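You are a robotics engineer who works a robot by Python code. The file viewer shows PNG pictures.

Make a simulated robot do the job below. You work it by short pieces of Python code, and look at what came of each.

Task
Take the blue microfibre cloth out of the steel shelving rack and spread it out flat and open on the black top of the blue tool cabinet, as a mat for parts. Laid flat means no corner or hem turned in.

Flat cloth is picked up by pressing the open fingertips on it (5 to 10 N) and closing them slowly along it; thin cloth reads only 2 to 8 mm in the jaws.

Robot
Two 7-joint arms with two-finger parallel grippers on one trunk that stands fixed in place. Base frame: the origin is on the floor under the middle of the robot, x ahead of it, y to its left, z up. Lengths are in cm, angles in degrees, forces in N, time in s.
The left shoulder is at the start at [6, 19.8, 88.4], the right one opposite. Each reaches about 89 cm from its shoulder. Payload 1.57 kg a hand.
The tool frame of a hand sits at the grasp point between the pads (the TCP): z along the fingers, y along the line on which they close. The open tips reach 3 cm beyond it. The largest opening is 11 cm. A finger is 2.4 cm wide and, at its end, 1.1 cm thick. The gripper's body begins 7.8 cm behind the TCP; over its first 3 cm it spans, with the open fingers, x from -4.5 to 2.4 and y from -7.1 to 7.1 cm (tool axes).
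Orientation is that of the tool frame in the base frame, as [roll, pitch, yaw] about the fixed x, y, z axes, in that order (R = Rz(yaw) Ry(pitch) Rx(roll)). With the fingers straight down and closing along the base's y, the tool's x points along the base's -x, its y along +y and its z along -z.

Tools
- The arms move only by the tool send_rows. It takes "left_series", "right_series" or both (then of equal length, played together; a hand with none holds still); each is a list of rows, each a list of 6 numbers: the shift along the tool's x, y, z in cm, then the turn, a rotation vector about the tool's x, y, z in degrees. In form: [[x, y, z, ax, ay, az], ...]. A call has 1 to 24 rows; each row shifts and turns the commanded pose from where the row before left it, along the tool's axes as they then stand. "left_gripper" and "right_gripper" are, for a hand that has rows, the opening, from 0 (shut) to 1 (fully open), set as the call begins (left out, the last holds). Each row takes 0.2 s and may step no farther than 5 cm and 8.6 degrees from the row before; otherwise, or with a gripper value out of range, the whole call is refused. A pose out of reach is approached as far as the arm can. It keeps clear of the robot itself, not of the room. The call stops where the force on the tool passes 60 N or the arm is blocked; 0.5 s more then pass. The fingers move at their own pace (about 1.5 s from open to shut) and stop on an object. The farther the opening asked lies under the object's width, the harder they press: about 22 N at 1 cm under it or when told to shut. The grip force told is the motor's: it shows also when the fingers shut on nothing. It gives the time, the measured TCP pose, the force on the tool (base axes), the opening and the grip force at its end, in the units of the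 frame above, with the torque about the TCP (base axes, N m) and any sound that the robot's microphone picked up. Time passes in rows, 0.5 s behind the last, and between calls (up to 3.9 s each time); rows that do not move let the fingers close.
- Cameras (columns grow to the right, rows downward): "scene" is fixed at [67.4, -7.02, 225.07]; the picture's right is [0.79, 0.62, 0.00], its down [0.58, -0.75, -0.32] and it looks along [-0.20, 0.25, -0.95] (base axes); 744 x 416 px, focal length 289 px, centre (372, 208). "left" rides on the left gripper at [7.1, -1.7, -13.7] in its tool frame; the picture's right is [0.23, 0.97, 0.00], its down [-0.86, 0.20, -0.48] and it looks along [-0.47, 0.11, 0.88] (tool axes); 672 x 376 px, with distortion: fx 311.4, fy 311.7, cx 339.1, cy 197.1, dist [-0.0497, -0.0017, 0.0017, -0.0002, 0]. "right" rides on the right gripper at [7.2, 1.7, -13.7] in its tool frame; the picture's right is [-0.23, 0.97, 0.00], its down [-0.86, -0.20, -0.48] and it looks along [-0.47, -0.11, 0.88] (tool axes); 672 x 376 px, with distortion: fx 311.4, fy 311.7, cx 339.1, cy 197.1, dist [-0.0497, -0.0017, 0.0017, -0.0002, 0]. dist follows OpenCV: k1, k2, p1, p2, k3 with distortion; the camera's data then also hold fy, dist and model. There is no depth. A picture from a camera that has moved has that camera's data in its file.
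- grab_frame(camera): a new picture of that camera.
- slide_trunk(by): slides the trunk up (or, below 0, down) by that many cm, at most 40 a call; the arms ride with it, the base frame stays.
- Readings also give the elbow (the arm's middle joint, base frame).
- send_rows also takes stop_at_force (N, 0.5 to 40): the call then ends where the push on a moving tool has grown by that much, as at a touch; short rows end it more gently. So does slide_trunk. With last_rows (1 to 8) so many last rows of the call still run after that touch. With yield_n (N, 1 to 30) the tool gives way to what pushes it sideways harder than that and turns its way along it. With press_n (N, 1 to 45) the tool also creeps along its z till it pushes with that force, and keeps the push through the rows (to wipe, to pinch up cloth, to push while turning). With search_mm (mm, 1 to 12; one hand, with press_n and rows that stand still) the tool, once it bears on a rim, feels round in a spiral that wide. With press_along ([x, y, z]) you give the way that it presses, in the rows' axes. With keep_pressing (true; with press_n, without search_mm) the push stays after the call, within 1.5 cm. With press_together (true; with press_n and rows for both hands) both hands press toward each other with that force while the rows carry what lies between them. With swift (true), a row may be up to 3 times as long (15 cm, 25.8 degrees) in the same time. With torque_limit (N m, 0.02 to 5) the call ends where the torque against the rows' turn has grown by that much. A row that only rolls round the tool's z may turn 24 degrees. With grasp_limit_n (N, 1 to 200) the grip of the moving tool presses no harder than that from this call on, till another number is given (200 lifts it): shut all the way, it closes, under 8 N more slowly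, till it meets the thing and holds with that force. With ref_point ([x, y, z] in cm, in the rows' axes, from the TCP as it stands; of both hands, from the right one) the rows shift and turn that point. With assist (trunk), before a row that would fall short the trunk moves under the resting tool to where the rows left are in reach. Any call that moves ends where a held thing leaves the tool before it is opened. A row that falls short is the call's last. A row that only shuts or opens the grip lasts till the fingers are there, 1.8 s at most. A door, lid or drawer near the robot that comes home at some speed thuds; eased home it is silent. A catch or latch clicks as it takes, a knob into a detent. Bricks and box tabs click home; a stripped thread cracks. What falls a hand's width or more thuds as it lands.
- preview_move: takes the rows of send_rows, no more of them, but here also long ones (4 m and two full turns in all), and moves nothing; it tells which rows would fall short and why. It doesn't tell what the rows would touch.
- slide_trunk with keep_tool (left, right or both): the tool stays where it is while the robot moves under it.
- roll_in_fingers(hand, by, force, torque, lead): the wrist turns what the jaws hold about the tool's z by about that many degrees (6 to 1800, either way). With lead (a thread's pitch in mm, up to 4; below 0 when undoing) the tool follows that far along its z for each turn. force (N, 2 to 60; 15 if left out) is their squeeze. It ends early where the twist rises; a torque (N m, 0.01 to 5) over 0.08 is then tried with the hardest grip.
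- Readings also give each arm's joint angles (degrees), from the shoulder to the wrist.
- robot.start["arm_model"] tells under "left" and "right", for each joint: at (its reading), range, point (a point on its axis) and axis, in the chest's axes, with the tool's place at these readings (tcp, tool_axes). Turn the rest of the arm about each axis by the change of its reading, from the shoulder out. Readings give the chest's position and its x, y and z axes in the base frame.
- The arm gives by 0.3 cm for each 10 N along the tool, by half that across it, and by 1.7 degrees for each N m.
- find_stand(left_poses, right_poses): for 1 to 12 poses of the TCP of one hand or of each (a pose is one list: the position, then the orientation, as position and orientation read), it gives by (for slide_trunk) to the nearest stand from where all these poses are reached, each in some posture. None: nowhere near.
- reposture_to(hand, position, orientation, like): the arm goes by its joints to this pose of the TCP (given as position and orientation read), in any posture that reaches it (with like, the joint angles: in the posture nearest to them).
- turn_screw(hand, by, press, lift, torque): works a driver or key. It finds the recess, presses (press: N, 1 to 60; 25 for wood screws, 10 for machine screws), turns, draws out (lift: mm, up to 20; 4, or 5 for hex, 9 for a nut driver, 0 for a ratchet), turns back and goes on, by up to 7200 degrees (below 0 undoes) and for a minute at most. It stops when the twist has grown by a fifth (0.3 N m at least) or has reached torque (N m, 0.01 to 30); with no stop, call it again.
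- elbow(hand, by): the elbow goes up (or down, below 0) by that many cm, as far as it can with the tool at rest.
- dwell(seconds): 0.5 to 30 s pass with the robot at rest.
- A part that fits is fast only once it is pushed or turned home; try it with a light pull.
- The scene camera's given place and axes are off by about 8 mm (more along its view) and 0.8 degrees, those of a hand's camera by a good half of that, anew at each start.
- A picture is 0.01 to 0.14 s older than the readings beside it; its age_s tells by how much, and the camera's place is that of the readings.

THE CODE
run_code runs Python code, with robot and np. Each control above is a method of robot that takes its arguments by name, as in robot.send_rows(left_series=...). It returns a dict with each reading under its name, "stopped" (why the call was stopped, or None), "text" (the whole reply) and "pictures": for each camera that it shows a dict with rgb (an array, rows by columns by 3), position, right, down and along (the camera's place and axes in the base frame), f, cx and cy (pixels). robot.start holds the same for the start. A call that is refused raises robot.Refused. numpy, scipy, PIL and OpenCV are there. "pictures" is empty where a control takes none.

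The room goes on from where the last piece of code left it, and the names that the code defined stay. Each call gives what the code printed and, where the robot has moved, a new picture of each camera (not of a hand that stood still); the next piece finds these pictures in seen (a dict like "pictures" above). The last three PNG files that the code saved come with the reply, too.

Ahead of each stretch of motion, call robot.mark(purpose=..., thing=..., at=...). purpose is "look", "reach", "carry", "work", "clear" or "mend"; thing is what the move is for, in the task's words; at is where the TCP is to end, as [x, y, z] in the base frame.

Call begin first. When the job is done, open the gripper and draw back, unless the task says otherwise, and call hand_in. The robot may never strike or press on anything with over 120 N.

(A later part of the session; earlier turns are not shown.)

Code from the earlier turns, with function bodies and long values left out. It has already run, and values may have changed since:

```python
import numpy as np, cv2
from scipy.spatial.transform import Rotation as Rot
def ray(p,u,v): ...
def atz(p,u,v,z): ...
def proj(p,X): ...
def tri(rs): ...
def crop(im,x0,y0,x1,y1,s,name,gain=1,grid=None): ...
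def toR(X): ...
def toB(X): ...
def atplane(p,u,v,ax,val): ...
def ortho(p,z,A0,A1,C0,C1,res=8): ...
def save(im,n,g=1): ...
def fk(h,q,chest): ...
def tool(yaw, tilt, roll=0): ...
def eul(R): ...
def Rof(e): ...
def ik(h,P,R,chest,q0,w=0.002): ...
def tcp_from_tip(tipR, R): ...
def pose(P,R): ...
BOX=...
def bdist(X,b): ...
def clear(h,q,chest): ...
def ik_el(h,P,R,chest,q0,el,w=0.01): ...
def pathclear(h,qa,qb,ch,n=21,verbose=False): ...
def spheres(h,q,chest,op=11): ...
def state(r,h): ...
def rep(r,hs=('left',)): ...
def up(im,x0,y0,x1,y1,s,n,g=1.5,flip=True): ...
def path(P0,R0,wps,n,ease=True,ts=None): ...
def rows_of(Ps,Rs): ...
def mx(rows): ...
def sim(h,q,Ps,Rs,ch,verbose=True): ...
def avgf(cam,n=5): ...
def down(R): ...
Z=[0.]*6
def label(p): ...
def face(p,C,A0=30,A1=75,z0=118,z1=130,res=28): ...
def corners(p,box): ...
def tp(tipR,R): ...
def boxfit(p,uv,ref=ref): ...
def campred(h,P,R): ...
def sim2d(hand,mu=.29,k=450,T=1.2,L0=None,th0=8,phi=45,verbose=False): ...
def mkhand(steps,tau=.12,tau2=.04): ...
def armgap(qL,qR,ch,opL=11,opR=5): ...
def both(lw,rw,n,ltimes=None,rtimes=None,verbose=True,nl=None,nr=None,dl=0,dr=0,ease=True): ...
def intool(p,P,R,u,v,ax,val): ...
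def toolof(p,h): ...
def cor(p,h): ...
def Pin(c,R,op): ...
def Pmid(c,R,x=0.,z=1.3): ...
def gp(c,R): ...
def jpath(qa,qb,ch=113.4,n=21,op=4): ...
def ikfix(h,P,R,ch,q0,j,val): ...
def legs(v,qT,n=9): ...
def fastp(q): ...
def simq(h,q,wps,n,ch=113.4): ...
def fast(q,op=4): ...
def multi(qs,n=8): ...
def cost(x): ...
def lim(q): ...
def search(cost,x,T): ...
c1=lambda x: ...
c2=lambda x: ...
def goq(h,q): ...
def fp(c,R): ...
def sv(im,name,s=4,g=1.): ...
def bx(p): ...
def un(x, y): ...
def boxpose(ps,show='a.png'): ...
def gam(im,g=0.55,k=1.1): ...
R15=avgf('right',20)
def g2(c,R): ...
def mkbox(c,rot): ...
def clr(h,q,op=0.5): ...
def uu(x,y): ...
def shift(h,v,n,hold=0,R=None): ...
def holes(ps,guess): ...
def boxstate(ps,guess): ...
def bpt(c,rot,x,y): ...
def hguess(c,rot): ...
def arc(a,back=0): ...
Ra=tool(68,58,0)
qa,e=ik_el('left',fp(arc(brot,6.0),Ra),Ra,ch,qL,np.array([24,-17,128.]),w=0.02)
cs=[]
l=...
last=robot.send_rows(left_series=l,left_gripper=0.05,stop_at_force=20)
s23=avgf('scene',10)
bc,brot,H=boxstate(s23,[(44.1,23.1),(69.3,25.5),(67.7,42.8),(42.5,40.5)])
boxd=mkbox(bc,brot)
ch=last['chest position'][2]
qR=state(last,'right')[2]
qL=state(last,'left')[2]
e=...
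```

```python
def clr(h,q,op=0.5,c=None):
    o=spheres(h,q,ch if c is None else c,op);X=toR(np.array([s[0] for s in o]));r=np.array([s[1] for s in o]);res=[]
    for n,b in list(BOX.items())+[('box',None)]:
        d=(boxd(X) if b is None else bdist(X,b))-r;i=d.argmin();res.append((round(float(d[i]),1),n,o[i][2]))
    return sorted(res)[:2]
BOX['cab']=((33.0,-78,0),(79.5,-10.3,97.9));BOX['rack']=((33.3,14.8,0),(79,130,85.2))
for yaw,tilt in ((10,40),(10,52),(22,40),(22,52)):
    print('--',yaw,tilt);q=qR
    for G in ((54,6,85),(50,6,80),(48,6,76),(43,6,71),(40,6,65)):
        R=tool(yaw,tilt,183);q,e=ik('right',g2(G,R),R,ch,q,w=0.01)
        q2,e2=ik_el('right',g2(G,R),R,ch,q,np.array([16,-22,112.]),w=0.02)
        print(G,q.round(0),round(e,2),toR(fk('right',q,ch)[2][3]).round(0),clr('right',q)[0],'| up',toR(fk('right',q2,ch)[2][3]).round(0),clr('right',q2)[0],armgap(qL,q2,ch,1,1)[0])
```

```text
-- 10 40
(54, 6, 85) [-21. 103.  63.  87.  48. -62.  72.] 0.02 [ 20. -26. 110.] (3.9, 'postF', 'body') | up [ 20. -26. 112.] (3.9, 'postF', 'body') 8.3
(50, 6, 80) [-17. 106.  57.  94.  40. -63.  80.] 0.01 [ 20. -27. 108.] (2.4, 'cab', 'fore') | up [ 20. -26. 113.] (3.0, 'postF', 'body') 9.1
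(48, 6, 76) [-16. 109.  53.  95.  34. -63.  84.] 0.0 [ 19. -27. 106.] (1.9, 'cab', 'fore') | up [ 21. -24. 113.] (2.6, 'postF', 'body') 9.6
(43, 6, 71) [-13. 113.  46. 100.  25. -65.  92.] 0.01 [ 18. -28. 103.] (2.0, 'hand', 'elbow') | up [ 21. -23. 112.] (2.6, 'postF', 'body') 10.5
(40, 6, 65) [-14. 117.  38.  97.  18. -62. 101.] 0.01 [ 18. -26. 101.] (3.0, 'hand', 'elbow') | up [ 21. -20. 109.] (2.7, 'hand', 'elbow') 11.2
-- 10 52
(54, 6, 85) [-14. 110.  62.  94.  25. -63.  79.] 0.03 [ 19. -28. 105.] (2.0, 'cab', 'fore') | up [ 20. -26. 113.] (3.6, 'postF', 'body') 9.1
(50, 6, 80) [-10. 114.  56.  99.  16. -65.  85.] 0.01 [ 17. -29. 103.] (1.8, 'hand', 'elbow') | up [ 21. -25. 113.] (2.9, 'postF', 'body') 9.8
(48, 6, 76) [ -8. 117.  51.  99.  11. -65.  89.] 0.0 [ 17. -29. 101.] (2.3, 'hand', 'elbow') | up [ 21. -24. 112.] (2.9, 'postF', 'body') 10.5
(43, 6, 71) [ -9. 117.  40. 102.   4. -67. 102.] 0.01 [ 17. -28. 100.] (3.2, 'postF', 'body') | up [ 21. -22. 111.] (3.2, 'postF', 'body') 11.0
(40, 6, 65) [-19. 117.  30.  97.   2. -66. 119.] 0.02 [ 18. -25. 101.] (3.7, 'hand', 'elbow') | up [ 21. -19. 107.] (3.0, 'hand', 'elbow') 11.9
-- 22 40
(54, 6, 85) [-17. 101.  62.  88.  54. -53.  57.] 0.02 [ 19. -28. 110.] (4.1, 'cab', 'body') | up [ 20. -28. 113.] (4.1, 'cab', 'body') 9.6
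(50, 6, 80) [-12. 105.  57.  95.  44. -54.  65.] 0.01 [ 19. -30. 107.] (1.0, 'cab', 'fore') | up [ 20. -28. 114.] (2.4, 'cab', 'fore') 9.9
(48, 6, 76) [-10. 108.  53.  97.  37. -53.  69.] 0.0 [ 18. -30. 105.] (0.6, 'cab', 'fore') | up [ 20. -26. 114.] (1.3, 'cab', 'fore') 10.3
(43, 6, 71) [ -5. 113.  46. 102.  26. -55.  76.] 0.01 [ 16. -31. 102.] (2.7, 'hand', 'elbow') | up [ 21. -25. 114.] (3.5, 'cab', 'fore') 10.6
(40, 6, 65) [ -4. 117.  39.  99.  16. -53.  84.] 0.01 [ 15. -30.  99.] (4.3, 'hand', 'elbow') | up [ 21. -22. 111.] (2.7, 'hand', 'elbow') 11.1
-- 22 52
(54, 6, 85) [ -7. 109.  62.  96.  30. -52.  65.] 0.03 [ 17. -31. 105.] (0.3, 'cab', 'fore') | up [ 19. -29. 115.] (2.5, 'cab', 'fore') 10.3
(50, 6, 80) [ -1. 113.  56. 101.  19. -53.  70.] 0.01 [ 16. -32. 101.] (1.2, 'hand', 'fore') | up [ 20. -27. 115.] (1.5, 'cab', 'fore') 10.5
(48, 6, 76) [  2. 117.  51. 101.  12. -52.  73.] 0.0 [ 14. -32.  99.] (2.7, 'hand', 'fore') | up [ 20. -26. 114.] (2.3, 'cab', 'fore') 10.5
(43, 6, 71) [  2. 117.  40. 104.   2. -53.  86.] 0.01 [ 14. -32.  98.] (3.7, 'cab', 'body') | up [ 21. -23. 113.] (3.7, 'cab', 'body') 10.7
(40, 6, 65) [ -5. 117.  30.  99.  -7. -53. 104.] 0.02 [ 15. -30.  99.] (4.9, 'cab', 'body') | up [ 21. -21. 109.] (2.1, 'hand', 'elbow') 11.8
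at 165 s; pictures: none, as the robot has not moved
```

```python
TL=np.array([1.2,0,3.])
def lp(c,R): return toB(np.array(c,float))-R@TL
c0_=bpt(bc,brot,-8.0,-7.5);print(c0_)
Rp=tool(88,50)
PL,RL,qL=state(last,'left')
lw=[(PL+toB(np.array([-1.5,-2.0,3.5])),tool(75,57)),(lp((55,21.5,128.2),tool(82,53)),tool(82,53)),(lp((*c0_,126.8),Rp),Rp)]
l,r,Q=both(lw,None,11,verbose=False)
for q,e,P in Q['left']: print(toR(P).round(1),q.round(0),round(e,1),toR(fk('left',q,ch)[2][3]).round(0),clr('left',q,1),armgap(q,qR,ch,1,1))
print(mx(l),robot.preview_move(left_series=l)['text'])
q=Q['left'][-1][0]
for s in (0.5,1):
    q,e=ik('left',lp((c0_[0]+1.2*s,c0_[1]-8.3*s,125.9),Rp),Rp,ch,q,w=0.01);print(q.round(0),round(e,2),toR(fk('left',q,ch)[2][3]).round(0),clear('left',q,ch),armgap(q,qR,ch,1,1))
```

```text
[48.43 23.79]
[ 65.7  17.8 126.8] [ -37.   67. -123.   90.   10.   63.   55.] 0.0 [ 29. -13. 131.] [(0.5, 'box', 'fing'), (2.1, 'shelf', 'fing')] (10.4, 'upper', 'elbow')
[ 65.   17.  128.4] [ -37.   66. -124.   88.   10.   67.   55.] 0.0 [ 29. -13. 132.] [(1.5, 'box', 'fing'), (3.7, 'shelf', 'fing')] (10.8, 'upper', 'elbow')
[ 64.1  16.2 129.4] [ -38.   66. -125.   87.    9.   70.   55.] 0.0 [ 29. -13. 132.] [(2.6, 'box', 'fing'), (4.7, 'shelf', 'fing')] (11.1, 'upper', 'elbow')
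[ 62.5  16.4 130. ] [ -40.   66. -127.   88.    9.   71.   54.] 0.0 [ 28. -13. 132.] [(2.8, 'box', 'fing'), (5.3, 'shelf', 'fing')] (11.4, 'upper', 'elbow')
[ 60.2  17.3 130.5] [ -43.   66. -130.   91.    8.   72.   53.] 0.0 [ 26. -13. 133.] [(2.4, 'box', 'fing'), (5.8, 'shelf', 'fing')] (11.8, 'upper', 'elbow')
[ 57.6  18.6 130.8] [ -45.   66. -133.   95.    7.   72.   52.] 0.0 [ 25. -13. 133.] [(2.2, 'box', 'fing'), (6.1, 'shelf', 'fing')] (12.2, 'upper', 'elbow')
[ 55.2  19.7 131. ] [ -47.   67. -135.   98.    6.   72.   51.] 0.0 [ 24. -13. 133.] [(2.3, 'box', 'fing'), (6.2, 'shelf', 'fing')] (12.5, 'upper', 'elbow')
[ 53.1  20.5 130.9] [ -49.   67. -138.  101.    6.   73.   51.] 0.0 [ 23. -13. 133.] [(2.1, 'box', 'fing'), (6.0, 'shelf', 'fing')] (12.6, 'upper', 'elbow')
[ 51.   21.3 130.5] [ -50.   68. -140.  104.    5.   73.   50.] 0.0 [ 22. -14. 133.] [(1.7, 'box', 'fing'), (4.9, 'postF', 'body')] (12.6, 'upper', 'elbow')
[ 49.3  21.9 130. ] [ -51.   68. -141.  106.    5.   73.   50.] 0.0 [ 22. -14. 133.] [(1.2, 'box', 'fing'), (3.5, 'postF', 'body')] (12.6, 'upper', 'elbow')
[ 48.4  22.3 129.6] [ -52.   69. -142.  108.    5.   73.   50.] 0.0 [ 22. -14. 133.] [(0.9, 'box', 'fing'), (2.6, 'postF', 'body')] (12.6, 'upper', 'elbow')
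(np.float64(2.9), np.float64(2.2)) every row is in reach
[ -52.   73. -139.  107.    7.   77.   53.] 0.0 [ 21. -15. 132.] [(3.7, 'postF', 'fing'), (3.9, 'shelf', 'fing'), (12.9, 'top', 'wrist')] (11.3, 'elbow', 'elbow')
[ -59.   70. -133.  105.    1.   80.   63.] 0.85 [ 18. -14. 133.] [(3.5, 'shelf', 'fing'), (4.4, 'postF', 'fing'), (15.3, 'postB', 'fing')] (13.1, 'upper', 'elbow')
at 165 s; pictures: scene
```

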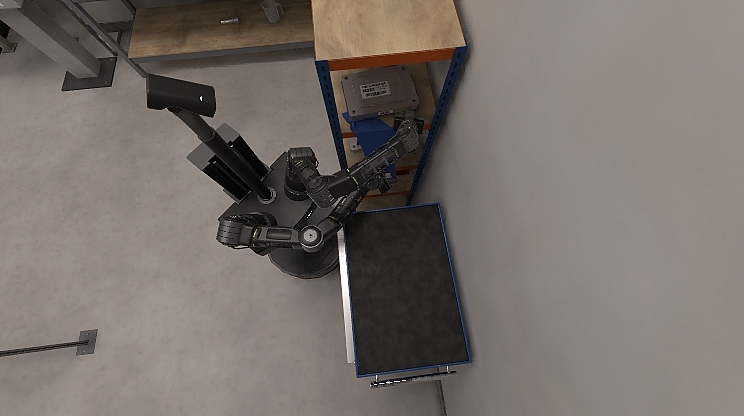

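```python
c0_=bpt(bc,brot,-7.5,-7.5)
Rp=tool(86,56)
lw=[(PL+toB(np.array([-1.5,-2.0,3.5])),tool(75,57)),(lp((55.5,21.5,128.2),tool(82,56)),tool(82,56)),(lp((*c0_,126.7),Rp),Rp)]
l,r,Q=both(lw,None,11,verbose=False)
print([clr('left',q,1)[0] for q,_,_ in Q['left'][-4:]])
robot.mark(purpose='mend',thing='battery module on the cloth',at=[float(x) for x in lp((c0_[0]+1.2,c0_[1]-8.3,125.9),Rp)])
last=robot.send_rows(left_series=l,left_gripper=0.1);rep(last,('left',))
last=robot.send_rows(left_series=[Z]*4,press_n=18,press_along=down(Rp));rep(last,('left',))
P,R,q=state(last,'left');print(toR(P+R@TL),toR(np.array(last['left_ft_force'])))
Re=tool(78,56)
c1=toR(P+R@TL)
l,r,Q=both([(lp((c0_[0]+1.2,c0_[1]-8.3,c1[2]),Re),Re)],None,10,verbose=False)
for q,e,P in Q['left'][::3]: print(toR(P).round(1),q.round(0),round(e,1),clr('left',q,1),armgap(q,qR,ch,1,1))
print(robot.preview_move(left_series=l)['text'])
```

```text
[(2.1, 'box', 'fing'), (1.6, 'box', 'fing'), (1.1, 'box', 'fing'), (0.8, 'box', 'fing')]
left TCP [ 48.68  22.34 129.41] z [ 0.05  0.83 -0.56] y [-1.    0.07  0.  ] elbow [ 20.97 -15.4  131.39] [ -51.7   73.4 -140.9  111.7    3.5   67.6   50.4] F [0.1, -0.4, 0.1] op 1.11 0.0 [(2.6, 'postF', 'body'), (4.7, 'shelf', 'fing'), (11.9, 'top', 'wrist')]
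stopped None chest 113.4 t 167.3
left TCP [ 48.56  22.18 128.59] z [ 0.06  0.84 -0.54] y [-1.    0.07  0.  ] elbow [ 20.53 -16.02 130.67] [ -51.8   75.  -139.8  113.8    3.7   65.8   51.3] F [-0.2, 1.1, 18.9] op 1.11 0.1 [(2.6, 'postF', 'body'), (3.8, 'shelf', 'fing'), (13.1, 'top', 'wrist')]
stopped None chest 113.4 t 168.4
[ 48.68  24.05 125.96] [ 0.64  0.92 18.9 ]
[ 48.6  21.7 128.6] [ -52.   75. -140.  114.    4.   66.   51.] 0.0 [(0.1, 'box', 'fing'), (2.6, 'postF', 'body')] (10.1, 'elbow', 'elbow')
[ 49.   19.  128.6] [ -55.   77. -139.  113.    5.   68.   51.] 0.0 [(0.1, 'box', 'fing'), (3.5, 'postF', 'body')] (9.5, 'elbow', 'elbow')
[ 49.4  16.  128.6] [ -57.   79. -138.  112.    6.   71.   51.] 0.0 [(1.3, 'box', 'fing'), (4.0, 'shelf', 'fing')] (9.1, 'elbow', 'elbow')
[ 49.7  13.8 128.6] [ -59.   80. -137.  110.    7.   73.   52.] 0.0 [(3.3, 'box', 'fing'), (4.0, 'shelf', 'fing')] (8.5, 'elbow', 'upper')
every row is in reach
at 168 s; pictures: scene, left
```

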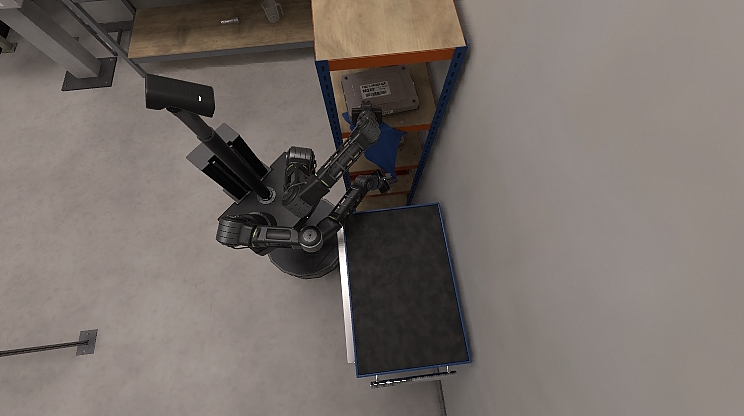

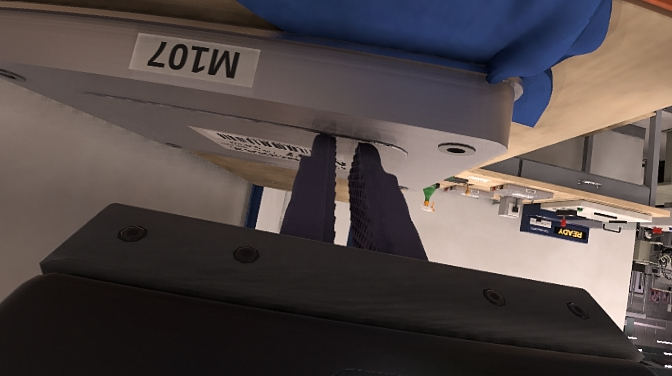

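```python
last=robot.send_rows(left_series=l,press_n=18,press_along=down(Rp));rep(last,('left','right'))
print('FL',toR(np.array(last['left_ft_force'])),'FR',toR(np.array(last['right_ft_force'])))
s24=avgf('scene',10);boxpose(s24)
```

```text
left TCP [ 49.93  13.8  127.82] z [ 0.17  0.8  -0.57] y [-0.98  0.21  0.  ] elbow [ 16.4  -16.89 129.51] [ -58.9   79.6 -136.4  110.9    7.4   72.6   51.8] F [0.3, -0.4, 0.1] op 1.11 0.0 [(3.2, 'shelf', 'fing'), (4.6, 'postF', 'fing'), (15.0, 'postB', 'fing')]
right TCP [59.6   6.12 88.21] z [ 0.62  0.3  -0.72] y [ 0.37 -0.93 -0.06] elbow [ 20.64 -24.54 110.42] [-23.6 103.7  65.8  68.7  62.5 -44.2  42. ] F [0.1, -0.3, 1.0] op 0.03 21.2 [(1.8, 'rack', 'fing'), (2.6, 'shelf2', 'fing'), (4.2, 'cab', 'body')]
stopped None chest 113.35 t 170.9
FL [-0.07 -0.49  0.1 ] FR [-0.14 -0.28  1.  ]
at 172 s; pictures: scene, left, a.png
```

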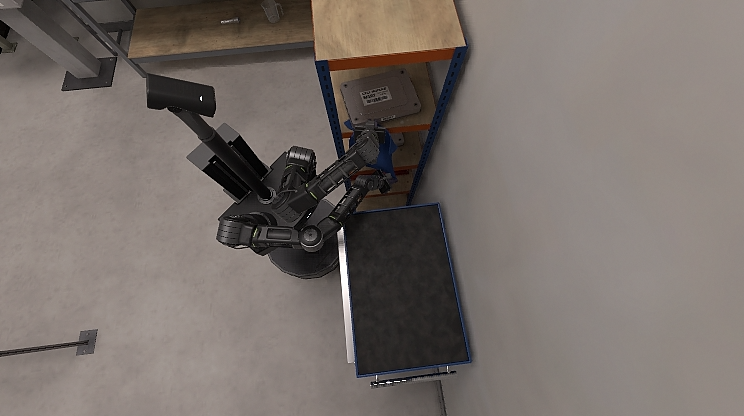

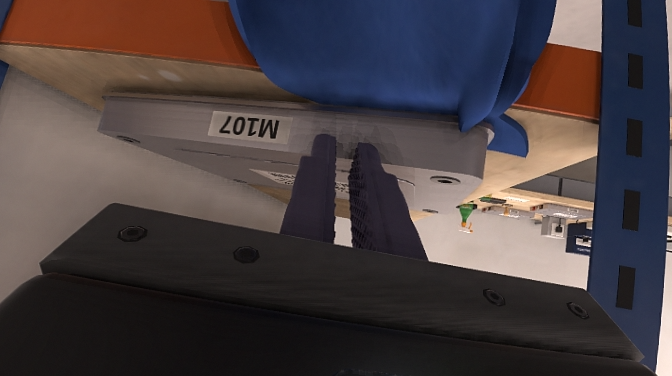

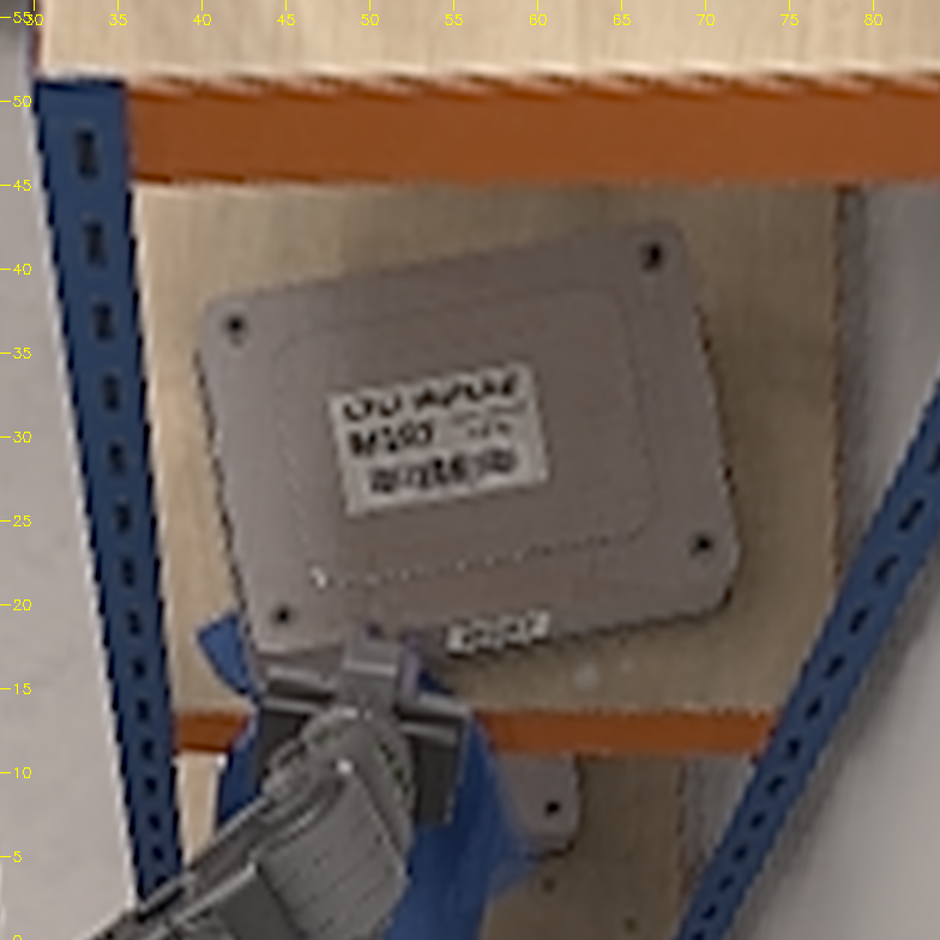

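```python
bc,brot,H=boxstate(s24,[(44.7,19.4),(69.7,23.6),(66.8,40.8),(42,36.6)]);print(bc,brot,H[0]);boxd=mkbox(bc,brot)
ch=last['chest position'][2];PL,RL,qL=state(last,'left')
Ra,Rb=tool(16,41,184),tool(11,39,183)
rw=[(g2((55.5,5.3,84),Ra),Ra),(g2((50.5,5,76.8),Rb),Rb)]
Rp=tool(85,56)
lw=[(PL+toB(np.array([0,0,2.2])),tool(80,56)),(lp((49.3,21.5,127.3),Rp),Rp)]
l,r,Q=both(lw,rw,14,nl=8,verbose=False)
for (a,_,Pa),(b,e,Pb) in list(zip(Q['left'],Q['right']))[1::2]: print(toR(Pa).round(1),clr('left',a,1)[0],'|',toR(Pb).round(1),b.round(0),round(e,1),clr('right',b),armgap(a,b,ch,1,1))
print(mx(l),mx(r),robot.preview_move(left_series=l,right_series=r)['text'])
```

```text
[55.61 29.12] 9.661587969124096 [44.56 18.36]
[ 49.9  13.8 129.9] (1.4, 'box', 'fing') | [58.2  5.7 87.8] [-22. 103.  65.  73.  59. -47.  48.] 0.0 [(4.1, 'cab', 'body'), (6.4, 'rack', 'fing')] (9.5, 'elbow', 'elbow')
[ 49.8  14.5 130. ] (1.4, 'box', 'fing') | [55.8  5.2 86.8] [-20. 103.  63.  80.  54. -51.  57.] 0.0 [(4.2, 'cab', 'body'), (6.3, 'hand', 'elbow')] (10.0, 'elbow', 'elbow')
[ 49.5  17.  130. ] (1.4, 'box', 'fing') | [53.8  4.8 85.5] [-19. 103.  62.  84.  50. -55.  64.] 0.0 [(3.7, 'cab', 'fore'), (5.8, 'hand', 'elbow')] (11.1, 'elbow', 'elbow')
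[ 49.1  19.7 130. ] (1.4, 'box', 'fing') | [52.   4.6 83.8] [-18. 104.  60.  88.  47. -57.  69.] 0.0 [(2.7, 'cab', 'fore'), (5.0, 'hand', 'elbow')] (12.5, 'upper', 'elbow')
[ 49.1  19.7 130. ] (1.4, 'box', 'fing') | [50.4  4.5 81.8] [-17. 105.  59.  90.  44. -59.  73.] 0.0 [(1.4, 'cab', 'fore'), (3.9, 'hand', 'elbow')] (12.9, 'upper', 'wrist')
[ 49.1  19.7 130. ] (1.4, 'box', 'fing') | [49.1  4.6 79.5] [-16. 107.  57.  91.  41. -59.  76.] 0.0 [(0.5, 'cab', 'fore'), (2.7, 'hand', 'elbow')] (13.2, 'upper', 'wrist')
[ 49.1  19.7 130. ] (1.4, 'box', 'fing') | [48.5  4.6 78.1] [-16. 108.  55.  91.  39. -59.  77.] 0.0 [(0.4, 'cab', 'fore'), (2.0, 'hand', 'elbow')] (13.6, 'upper', 'wrist')
(np.float64(1.7), np.float64(1.1)) (np.float64(1.4), np.float64(1.9)) every row is in reach
at 176 s; pictures: scene
```

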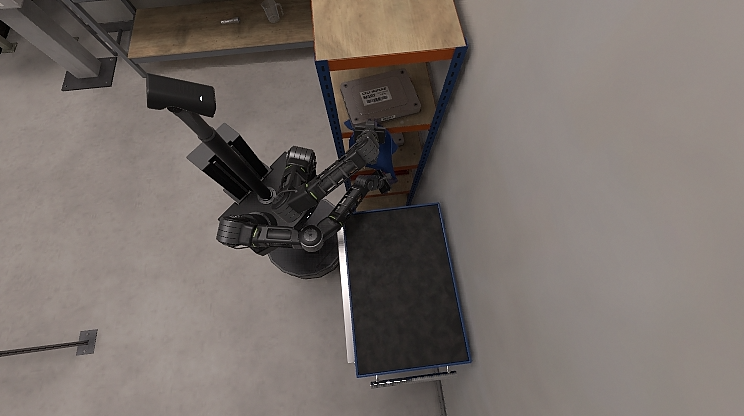

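```python
res=[]
for A in (45,48):
  for C in (5.5,6.5):
    for yaw in (0,8):
      for tilt in (28,38):
        Rb=tool(yaw,tilt,183);Ra=tool((yaw+26)/2-3,(tilt+44)/2,184)
        q=qR=state(last,'right')[2];m=[]
        for G,R in (((A/2+30,C,84.5),Ra),((A*.8+12,C,80.5),Rb),((A,C,76.8),Rb),((A-2,C,71),Rb),((A-3,C,65),Rb)):
            q,e=ik('right',g2(G,R),R,ch,q,w=0.01);m.append(clr('right',q)[0]+(round(e,1),))
        res.append((min(x[0] for x in m),A,C,yaw,tilt,m,q.round(0)))
for x in sorted(res,key=lambda x:-x[0])[:6]:print(x)
```

```text
(1.8, 45, 5.5, 8, 38, [(4.1, 'cab', 'fore', np.float64(0.0)), (2.8, 'postF', 'body', np.float64(0.0)), (2.7, 'postF', 'body', np.float64(0.0)), (1.8, 'hand', 'elbow', np.float64(0.0)), (2.0, 'hand', 'elbow', np.float64(0.0))], array([-15., 117.,  41.,  93.,  23., -61.,  97.]))
(1.6, 45, 6.5, 8, 38, [(3.7, 'postF', 'body', np.float64(0.0)), (1.8, 'postF', 'body', np.float64(0.0)), (1.7, 'postF', 'body', np.float64(0.0)), (1.6, 'hand', 'elbow', np.float64(0.0)), (1.6, 'hand', 'elbow', np.float64(0.0))], array([-18., 117.,  41.,  92.,  24., -61.,  99.]))
(1.4, 45, 5.5, 0, 38, [(3.8, 'postF', 'body', np.float64(0.0)), (1.4, 'postF', 'body', np.float64(0.0)), (1.4, 'postF', 'body', np.float64(0.0)), (1.4, 'hand', 'elbow', np.float64(0.0)), (1.4, 'hand', 'elbow', np.float64(0.0))], array([-22., 117.,  41.,  90.,  27., -66., 107.]))
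(0.7, 48, 5.5, 8, 38, [(4.0, 'cab', 'fore', np.float64(0.0)), (2.6, 'cab', 'fore', np.float64(0.0)), (1.8, 'cab', 'fore', np.float64(0.0)), (0.8, 'hand', 'elbow', np.float64(0.0)), (0.7, 'hand', 'elbow', np.float64(0.0))], array([-18., 117.,  43.,  87.,  26., -57.,  94.]))
(0.4, 45, 5.5, 8, 28, [(4.7, 'postF', 'body', np.float64(0.0)), (2.8, 'postF', 'body', np.float64(0.0)), (2.5, 'postF', 'body', np.float64(0.0)), (1.4, 'hand', 'elbow', np.float64(0.0)), (0.4, 'hand', 'elbow', np.float64(0.0))], array([-17., 116.,  46.,  89.,  40., -60.,  85.]))
(0.4, 45, 6.5, 0, 28, [(3.1, 'postF', 'body', np.float64(0.0)), (0.5, 'postF', 'body', np.float64(0.0)), (0.4, 'postF', 'body', np.float64(0.0)), (0.4, 'postF', 'body', np.float64(0.0)), (0.4, 'hand', 'elbow', np.float64(0.0))], array([-23., 117.,  47.,  85.,  42., -64.,  94.]))
at 176 s; pictures: none, as the robot has not moved
```

```python
Ra,Rb=tool(14,41,184),tool(8,38,183)
rw=[(g2((52,5.4,84.5),Ra),Ra),(g2((47.5,5.5,80.5),Rb),Rb),(g2((45.5,5.5,76.8),Rb),Rb)]
l,r,Q=both(lw,rw,14,nl=7,verbose=False)
print([clr('right',b)[0][0] for b,_,_ in Q['right']])
robot.mark(purpose='mend',thing='blue microfibre cloth',at=[float(x) for x in rw[-1][0]])
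last=robot.send_rows(left_series=l,right_series=r,stop_at_force=15);rep(last,('left','right'))
print('FL',toR(np.array(last['left_ft_force'])),'FR',toR(np.array(last['right_ft_force'])))
s25=avgf('scene',10);boxpose(s25)
```

```text
[4.1, 4.1, 4.2, 4.3, 4.4, 4.3, 4.2, 4.1, 3.3, 2.8, 2.7, 2.7, 2.7, 2.7]
left TCP [ 49.2   19.86 130.06] z [ 0.07  0.82 -0.57] y [-1.    0.08 -0.  ] elbow [ 19.24 -15.01 131.96] [ -55.3   72.4 -139.3  108.9    1.2   71.3   53.7] F [0.1, -0.3, 0.4] op 1.11 0.0 [(3.4, 'postF', 'body'), (5.2, 'shelf', 'fing'), (12.6, 'top', 'wrist')]
right TCP [45.55  5.43 82.3 ] z [ 0.61  0.09 -0.78] y [ 0.11 -0.99 -0.03] elbow [ 19.57 -27.5  109.88] [-18.9 100.8  55.8  99.   44.2 -65.4  84.8] F [-1.2, 0.7, 4.6] op 0.03 22.1 [(1.8, 'rack', 'fing'), (2.7, 'postF', 'body'), (2.8, 'shelf2', 'fing')]
stopped None chest 113.18 t 183.0
FL [-0.14 -0.28  0.4 ] FR [-0.35  1.34  4.6 ]
at 184 s; pictures: scene, right, left, a.png
```

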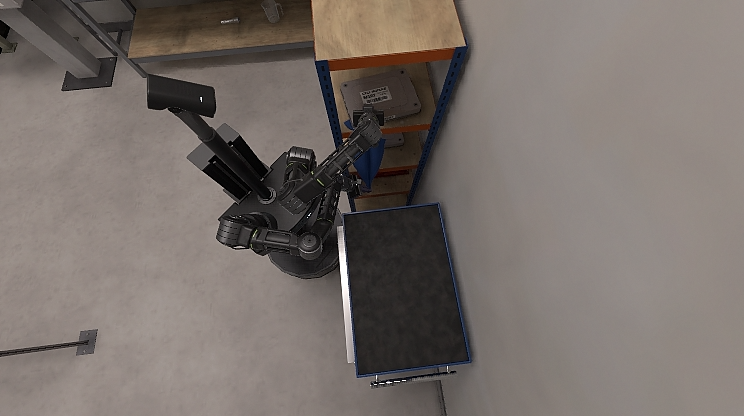

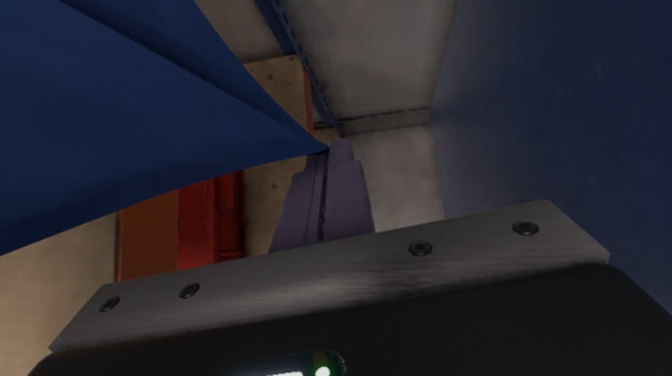

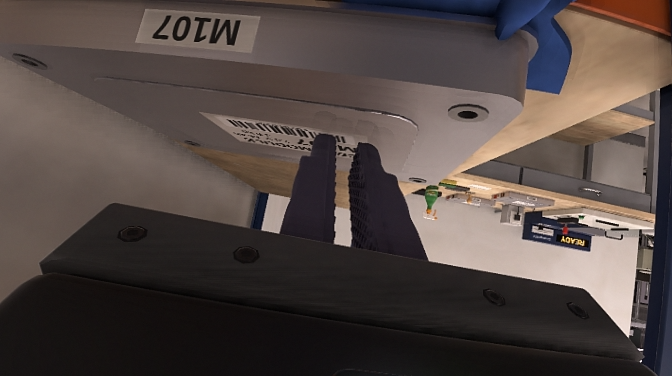

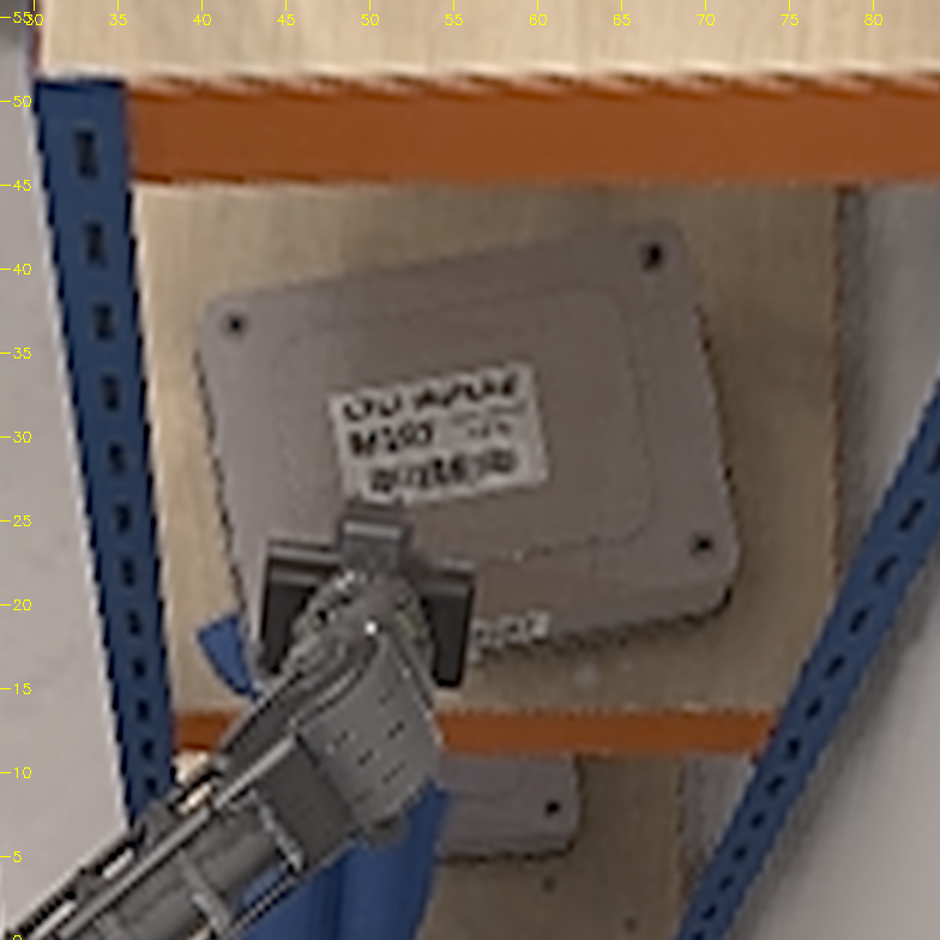

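```python
print(last['text']);print(toR(rw[-1][0]),len(r),np.sum([x[:3] for x in r],0))
P,R,q=state(last,'right');print(np.degrees(Rot.from_matrix(R.T@Rb).as_rotvec()))
PL2,RL2,_=state(last,'left');print(toR(lw[-1][0]),toR(PL2))
```

```text
t: 183.0
left_position: [20.75, 48.83, 130.06]
left_orientation: [-179.9, 55.4, -49.6]
left_ft_force: [0.1, -0.3, 0.4]
left_wrist_torque: [-0.01, 0.03, -0.01]
left_opening: 1.11
left_finger_force: 0.0
left_joint angles: [-55.3, 72.4, -139.3, 108.9, 1.2, 71.3, 53.7]
left_elbow: [24.22, 2.99, 131.96]
right_position: [28.37, 36.05, 82.3]
right_orientation: [-177.8, -38.3, 49.8]
right_ft_force: [-1.2, 0.7, 4.6]
right_wrist_torque: [0.1, -0.04, 0.03]
right_opening: 0.03
right_finger_force: 22.1
right_joint angles: [-18.9, 100.8, 55.8, 99.0, 44.2, -65.4, 84.8]
right_elbow: [33.28, -5.61, 109.88]
right hand out of reach, approached as far as the arm can: row 11 (row 11: the arm would meet the robot's body; short by 1.2 cm and 0.0 degrees)
left joints allow a turn about the tool's z of: [260.0, -130.0]
right joints allow a turn about the tool's z of: [100.0, -110.0]
trunk travel left (down, up): [-58.2, 0.8]
chest position: [0.11, 0.07, 113.18]
chest axes: [[1.0, 0.0, -0.001], [0.0, 1.0, -0.0009], [0.001, 0.0009, 1.0]]
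[43.47  5.26 78.12] 14 [-18.49  -2.58  -2.67]
[-0.23 -0.34  0.49]
[ 49.14  19.69 129.97] [ 49.2   19.86 130.06]
at 184 s; pictures: none, as the robot has not moved
```

```python
ch=last['chest position'][2]
Ra,Rb=tool(20,44,184),tool(52,66,184)
rw=[(toB(np.array([51,4,89.])),Ra),(toB(np.array([54,2,98.])),tool(34,52,184)),(toB(np.array([53.5,-3,105.])),Rb)]
lw=[(toB(np.array([53,8,131.])),tool(80,54)),(toB(np.array([57,1,129.])),tool(74,45))]
l,r,Q=both(lw,rw,16,nl=10,dr=4,verbose=False)
for (a,ea,Pa),(b,e,Pb) in list(zip(Q['left'],Q['right']))[1::2]: print(toR(Pa).round(1),a.round(0),round(ea,1),clr('left',a,1)[0],'|',toR(Pb).round(1),b.round(0),round(e,1),clr('right',b,5)[0],armgap(a,b,ch,1,5))
print(mx(l),mx(r),robot.preview_move(left_series=l,right_series=r)['text'])
```

```text
[ 49.9  16.7 130.6] [ -56.   73. -138.  105.    2.   75.   55.] 0.0 (2.0, 'box', 'fing') | [45.6  5.4 82.3] [-19. 101.  56.  99.  44. -65.  85.] 0.0 (2.6, 'postF', 'body') (8.2, 'upper', 'wrist')
[ 51.3  12.1 131. ] [ -58.   73. -133.  100.    1.   80.   59.] 0.1 (3.3, 'box', 'fing') | [45.6  5.4 82.3] [-19. 101.  56.  99.  44. -65.  85.] 0.0 (2.6, 'postF', 'body') (8.2, 'upper', 'wrist')
[ 53.1   7.7 131. ] [ -61.   71. -128.   97.    0.   80.   64.] 1.9 (5.9, 'box', 'fing') | [48.2  4.9 84.9] [-17.  98.  57.  98.  46. -60.  78.] 0.0 (4.2, 'postF', 'body') (9.3, 'upper', 'wrist')
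[ 55.4   3.6 130.1] [ -64.   66. -122.   94.    0.   80.   69.] 3.2 (8.4, 'shelf', 'fing') | [51.4  3.8 89.9] [-14.  93.  60.  96.  51. -51.  66.] 0.0 (2.7, 'cab', 'body') (11.5, 'upper', 'wrist')
[ 57.   1. 129.] [ -65.   62. -117.   91.    0.   80.   72.] 3.6 (10.1, 'shelf', 'fing') | [53.4  2.5 95.9] [-10.  88.  63.  96.  61. -42.  50.] 0.0 (2.5, 'cab', 'body') (13.3, 'upper', 'wrist')
[ 57.   1. 129.] [ -65.   62. -117.   91.    0.   80.   72.] 3.6 (10.1, 'shelf', 'fing') | [ 54.5   1.1 100.3] [ -5.  86.  67.  94.  74. -34.  29.] 0.0 (3.9, 'cab', 'body') (12.5, 'fing', 'cam')
[ 57.   1. 129.] [ -65.   62. -117.   91.    0.   80.   72.] 3.6 (10.1, 'shelf', 'fing') | [ 54.2  -1.3 103.6] [  3.  91.  74.  93.  91. -32.   2.] 0.0 (5.7, 'cab', 'body') (10.4, 'cam', 'cam')
[ 57.   1. 129.] [ -65.   62. -117.   91.    0.   80.   72.] 3.6 (10.1, 'shelf', 'fing') | [ 53.5  -3.  105. ] [  8.  96.  80.  93. 100. -36. -14.] 0.0 (6.4, 'cab', 'body') (9.6, 'cam', 'cam')
(np.float64(2.5), np.float64(3.3)) (np.float64(3.3), np.float64(5.3)) left hand would fall short: row 5, 6, 7, 8, 9 (row 5: joint 6 at its end (1 is at the shoulder); short by 1.4 cm and 1.0 degrees; no clear posture reaches the last pose from here; it does with the tool turned by [5.0, -9.0, -11.0] degrees about the base axes; with assist the robot looks for a place from which the rows are in reach)
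at 185 s; pictures: scene
```

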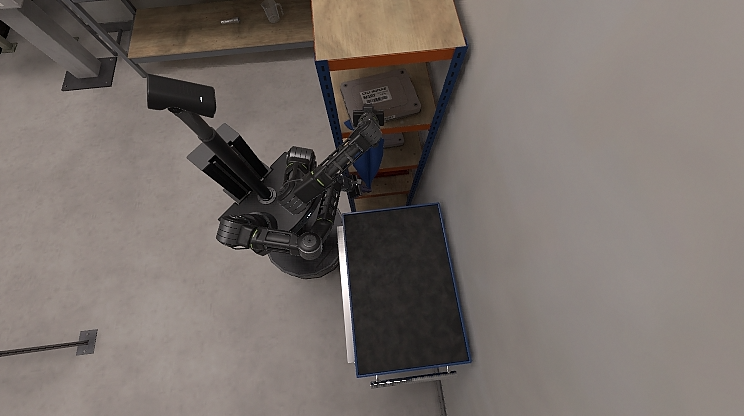

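```python
lw=[(toB(np.array([52,9,131.])),tool(72,56)),(toB(np.array([55,3,130.])),tool(62,52))]
l,r,Q=both(lw,rw,16,nl=10,dr=4,verbose=False)
print([(round(ea,1),round(a[5]),armgap(a,b,ch,1,5)[0]) for (a,ea,Pa),(b,e,Pb) in list(zip(Q['left'],Q['right']))[1::2]])
t=robot.preview_move(left_series=l,right_series=r)['text'];print(t)
if 'every row' in t:
    robot.mark(purpose='mend',thing='blue microfibre cloth',at=[float(x) for x in rw[-1][0]])
    last=robot.send_rows(left_series=l,right_series=r,right_gripper=0.55);rep(last,('left','right'));print(last['text'][-400:])
    s26=avgf('scene',6);R16=avgf('right',6);L33=avgf('left',6)
    sv(gam(R16['rgb']),'a.png',2);sv(gam(L33['rgb'][::-1,::-1]),'b.png',2);sv(gam(s26['rgb'][60:240,300:460]),'c.png',5.5)
```

```text
[(np.float64(0.0), 73, 8.2), (np.float64(0.0), 75, 8.2), (np.float64(0.0), 76, 9.3), (np.float64(0.0), 77, 11.0), (np.float64(0.0), 77, 10.9), (np.float64(0.0), 77, 11.8), (np.float64(0.0), 77, 10.9), (np.float64(0.0), 77, 10.1)]
every row is in reach
left TCP [ 54.83   2.86 129.87] z [ 0.37  0.7  -0.61] y [-0.88  0.47 -0.  ] elbow [ 14.6  -13.97 132.44] [ -66.6   72.2 -127.3   96.6    6.4   76.9   54.9] F [-0.3, 0.7, 0.9] op 1.11 0.0 [(8.8, 'shelf', 'fing'), (10.8, 'postF', 'upper'), (14.8, 'wall', 'fing')]
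right TCP [ 53.61  -3.03 104.87] z [ 0.57  0.72 -0.41] y [ 0.77 -0.64 -0.06] elbow [ 12.37 -39.75 110.85] [  6.9  92.2  76.9  92.9 103.1 -32.5 -14.8] F [0.1, -0.6, -0.9] op 6.0 0.1 [(6.2, 'cab', 'fing'), (11.7, 'hand', 'elbow'), (16.2, 'postF', 'fing')]
stopped None chest 112.99 t 188.8
_force: 0.1
right_joint angles: [6.9, 92.2, 76.9, 92.9, 103.1, -32.5, -14.8]
right_elbow: [36.85, -19.36, 110.85]
left joints allow a turn about the tool's z of: [250.0, -130.0]
right joints allow a turn about the tool's z of: [220.0, -150.0]
trunk travel left (down, up): [-58.0, 1.0]
chest position: [0.22, 0.02, 112.99]
chest axes: [[1.0, 0.0, -0.0018], [0.0, 1.0, -0.0004], [0.0018, 0.0004, 1.0]]
at 193 s; pictures: scene, right, left, a.png, b.png, c.png
```

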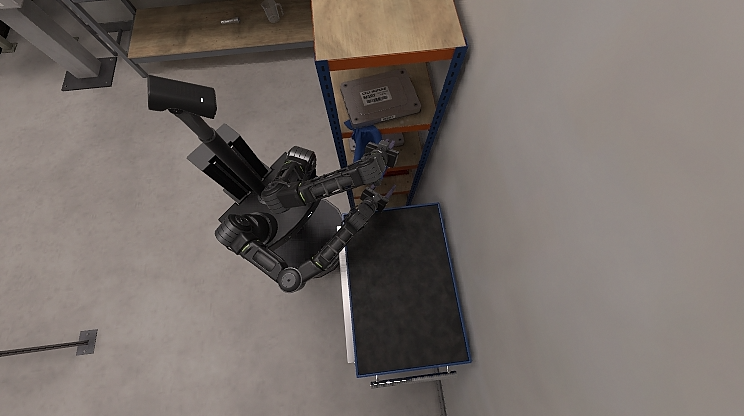

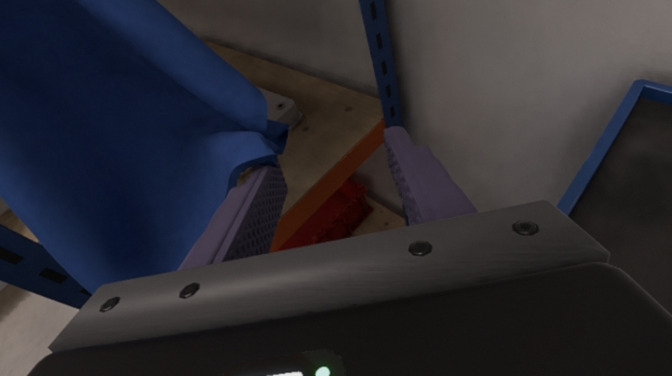

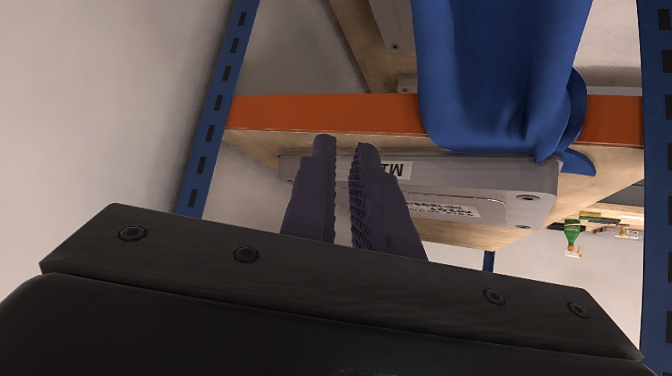

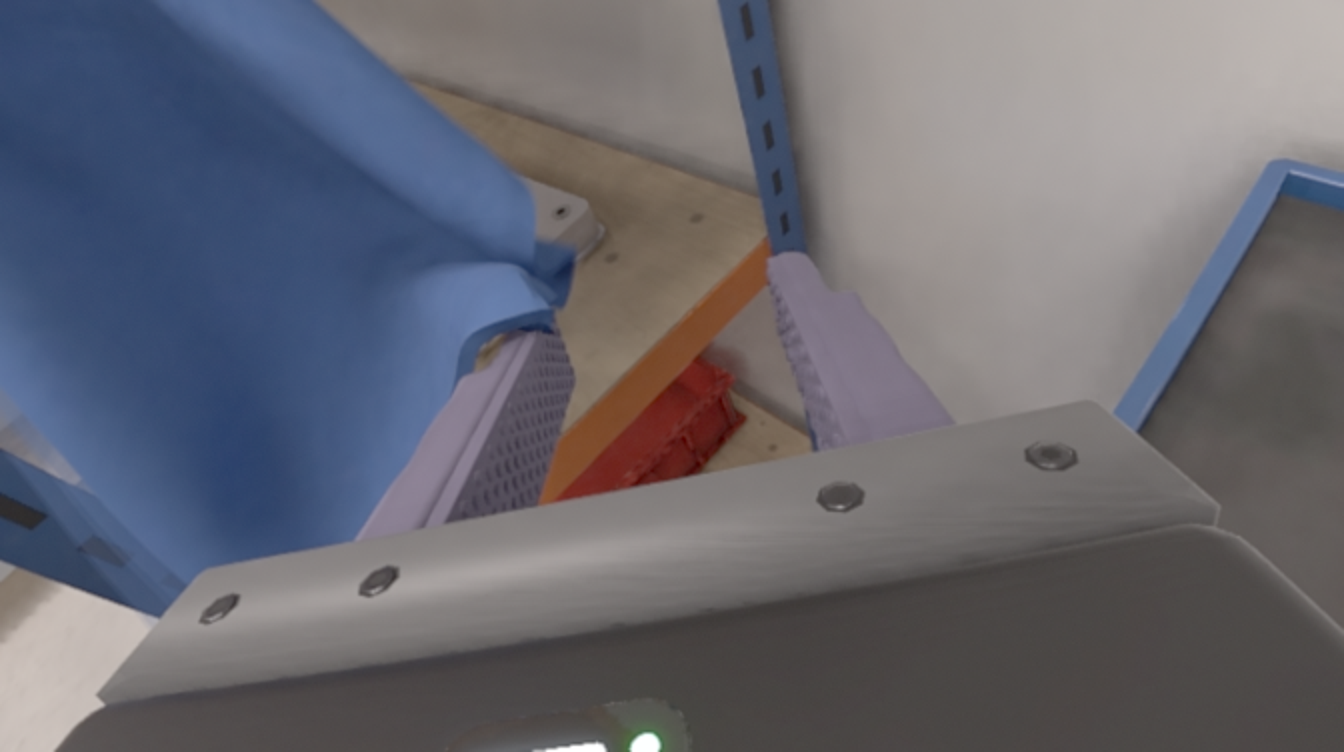

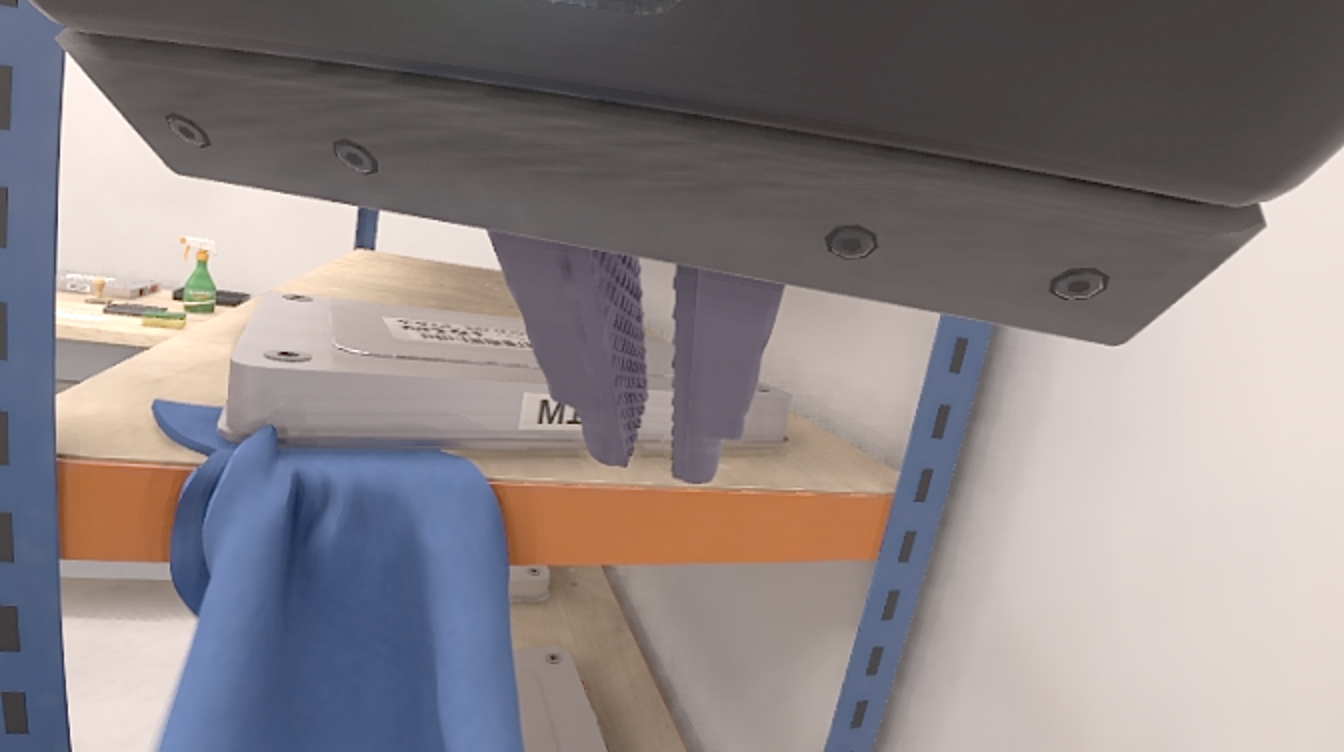

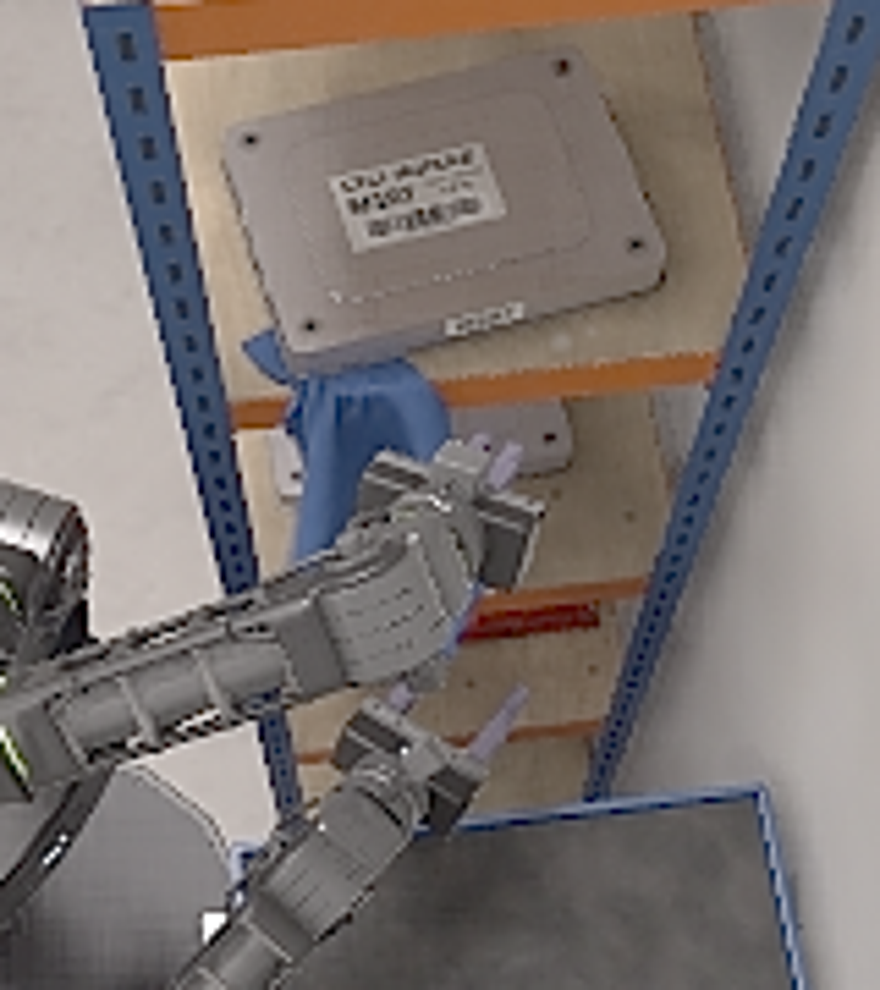

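```python
R16=avgf('right',20)
sv(gam(R16['rgb'][105:215,205:335]),'a.png',10)
sv(gam(R15['rgb'][120:180,290:370]),'b.png',12)
```

```text
at 195 s; pictures: a.png, b.png
```

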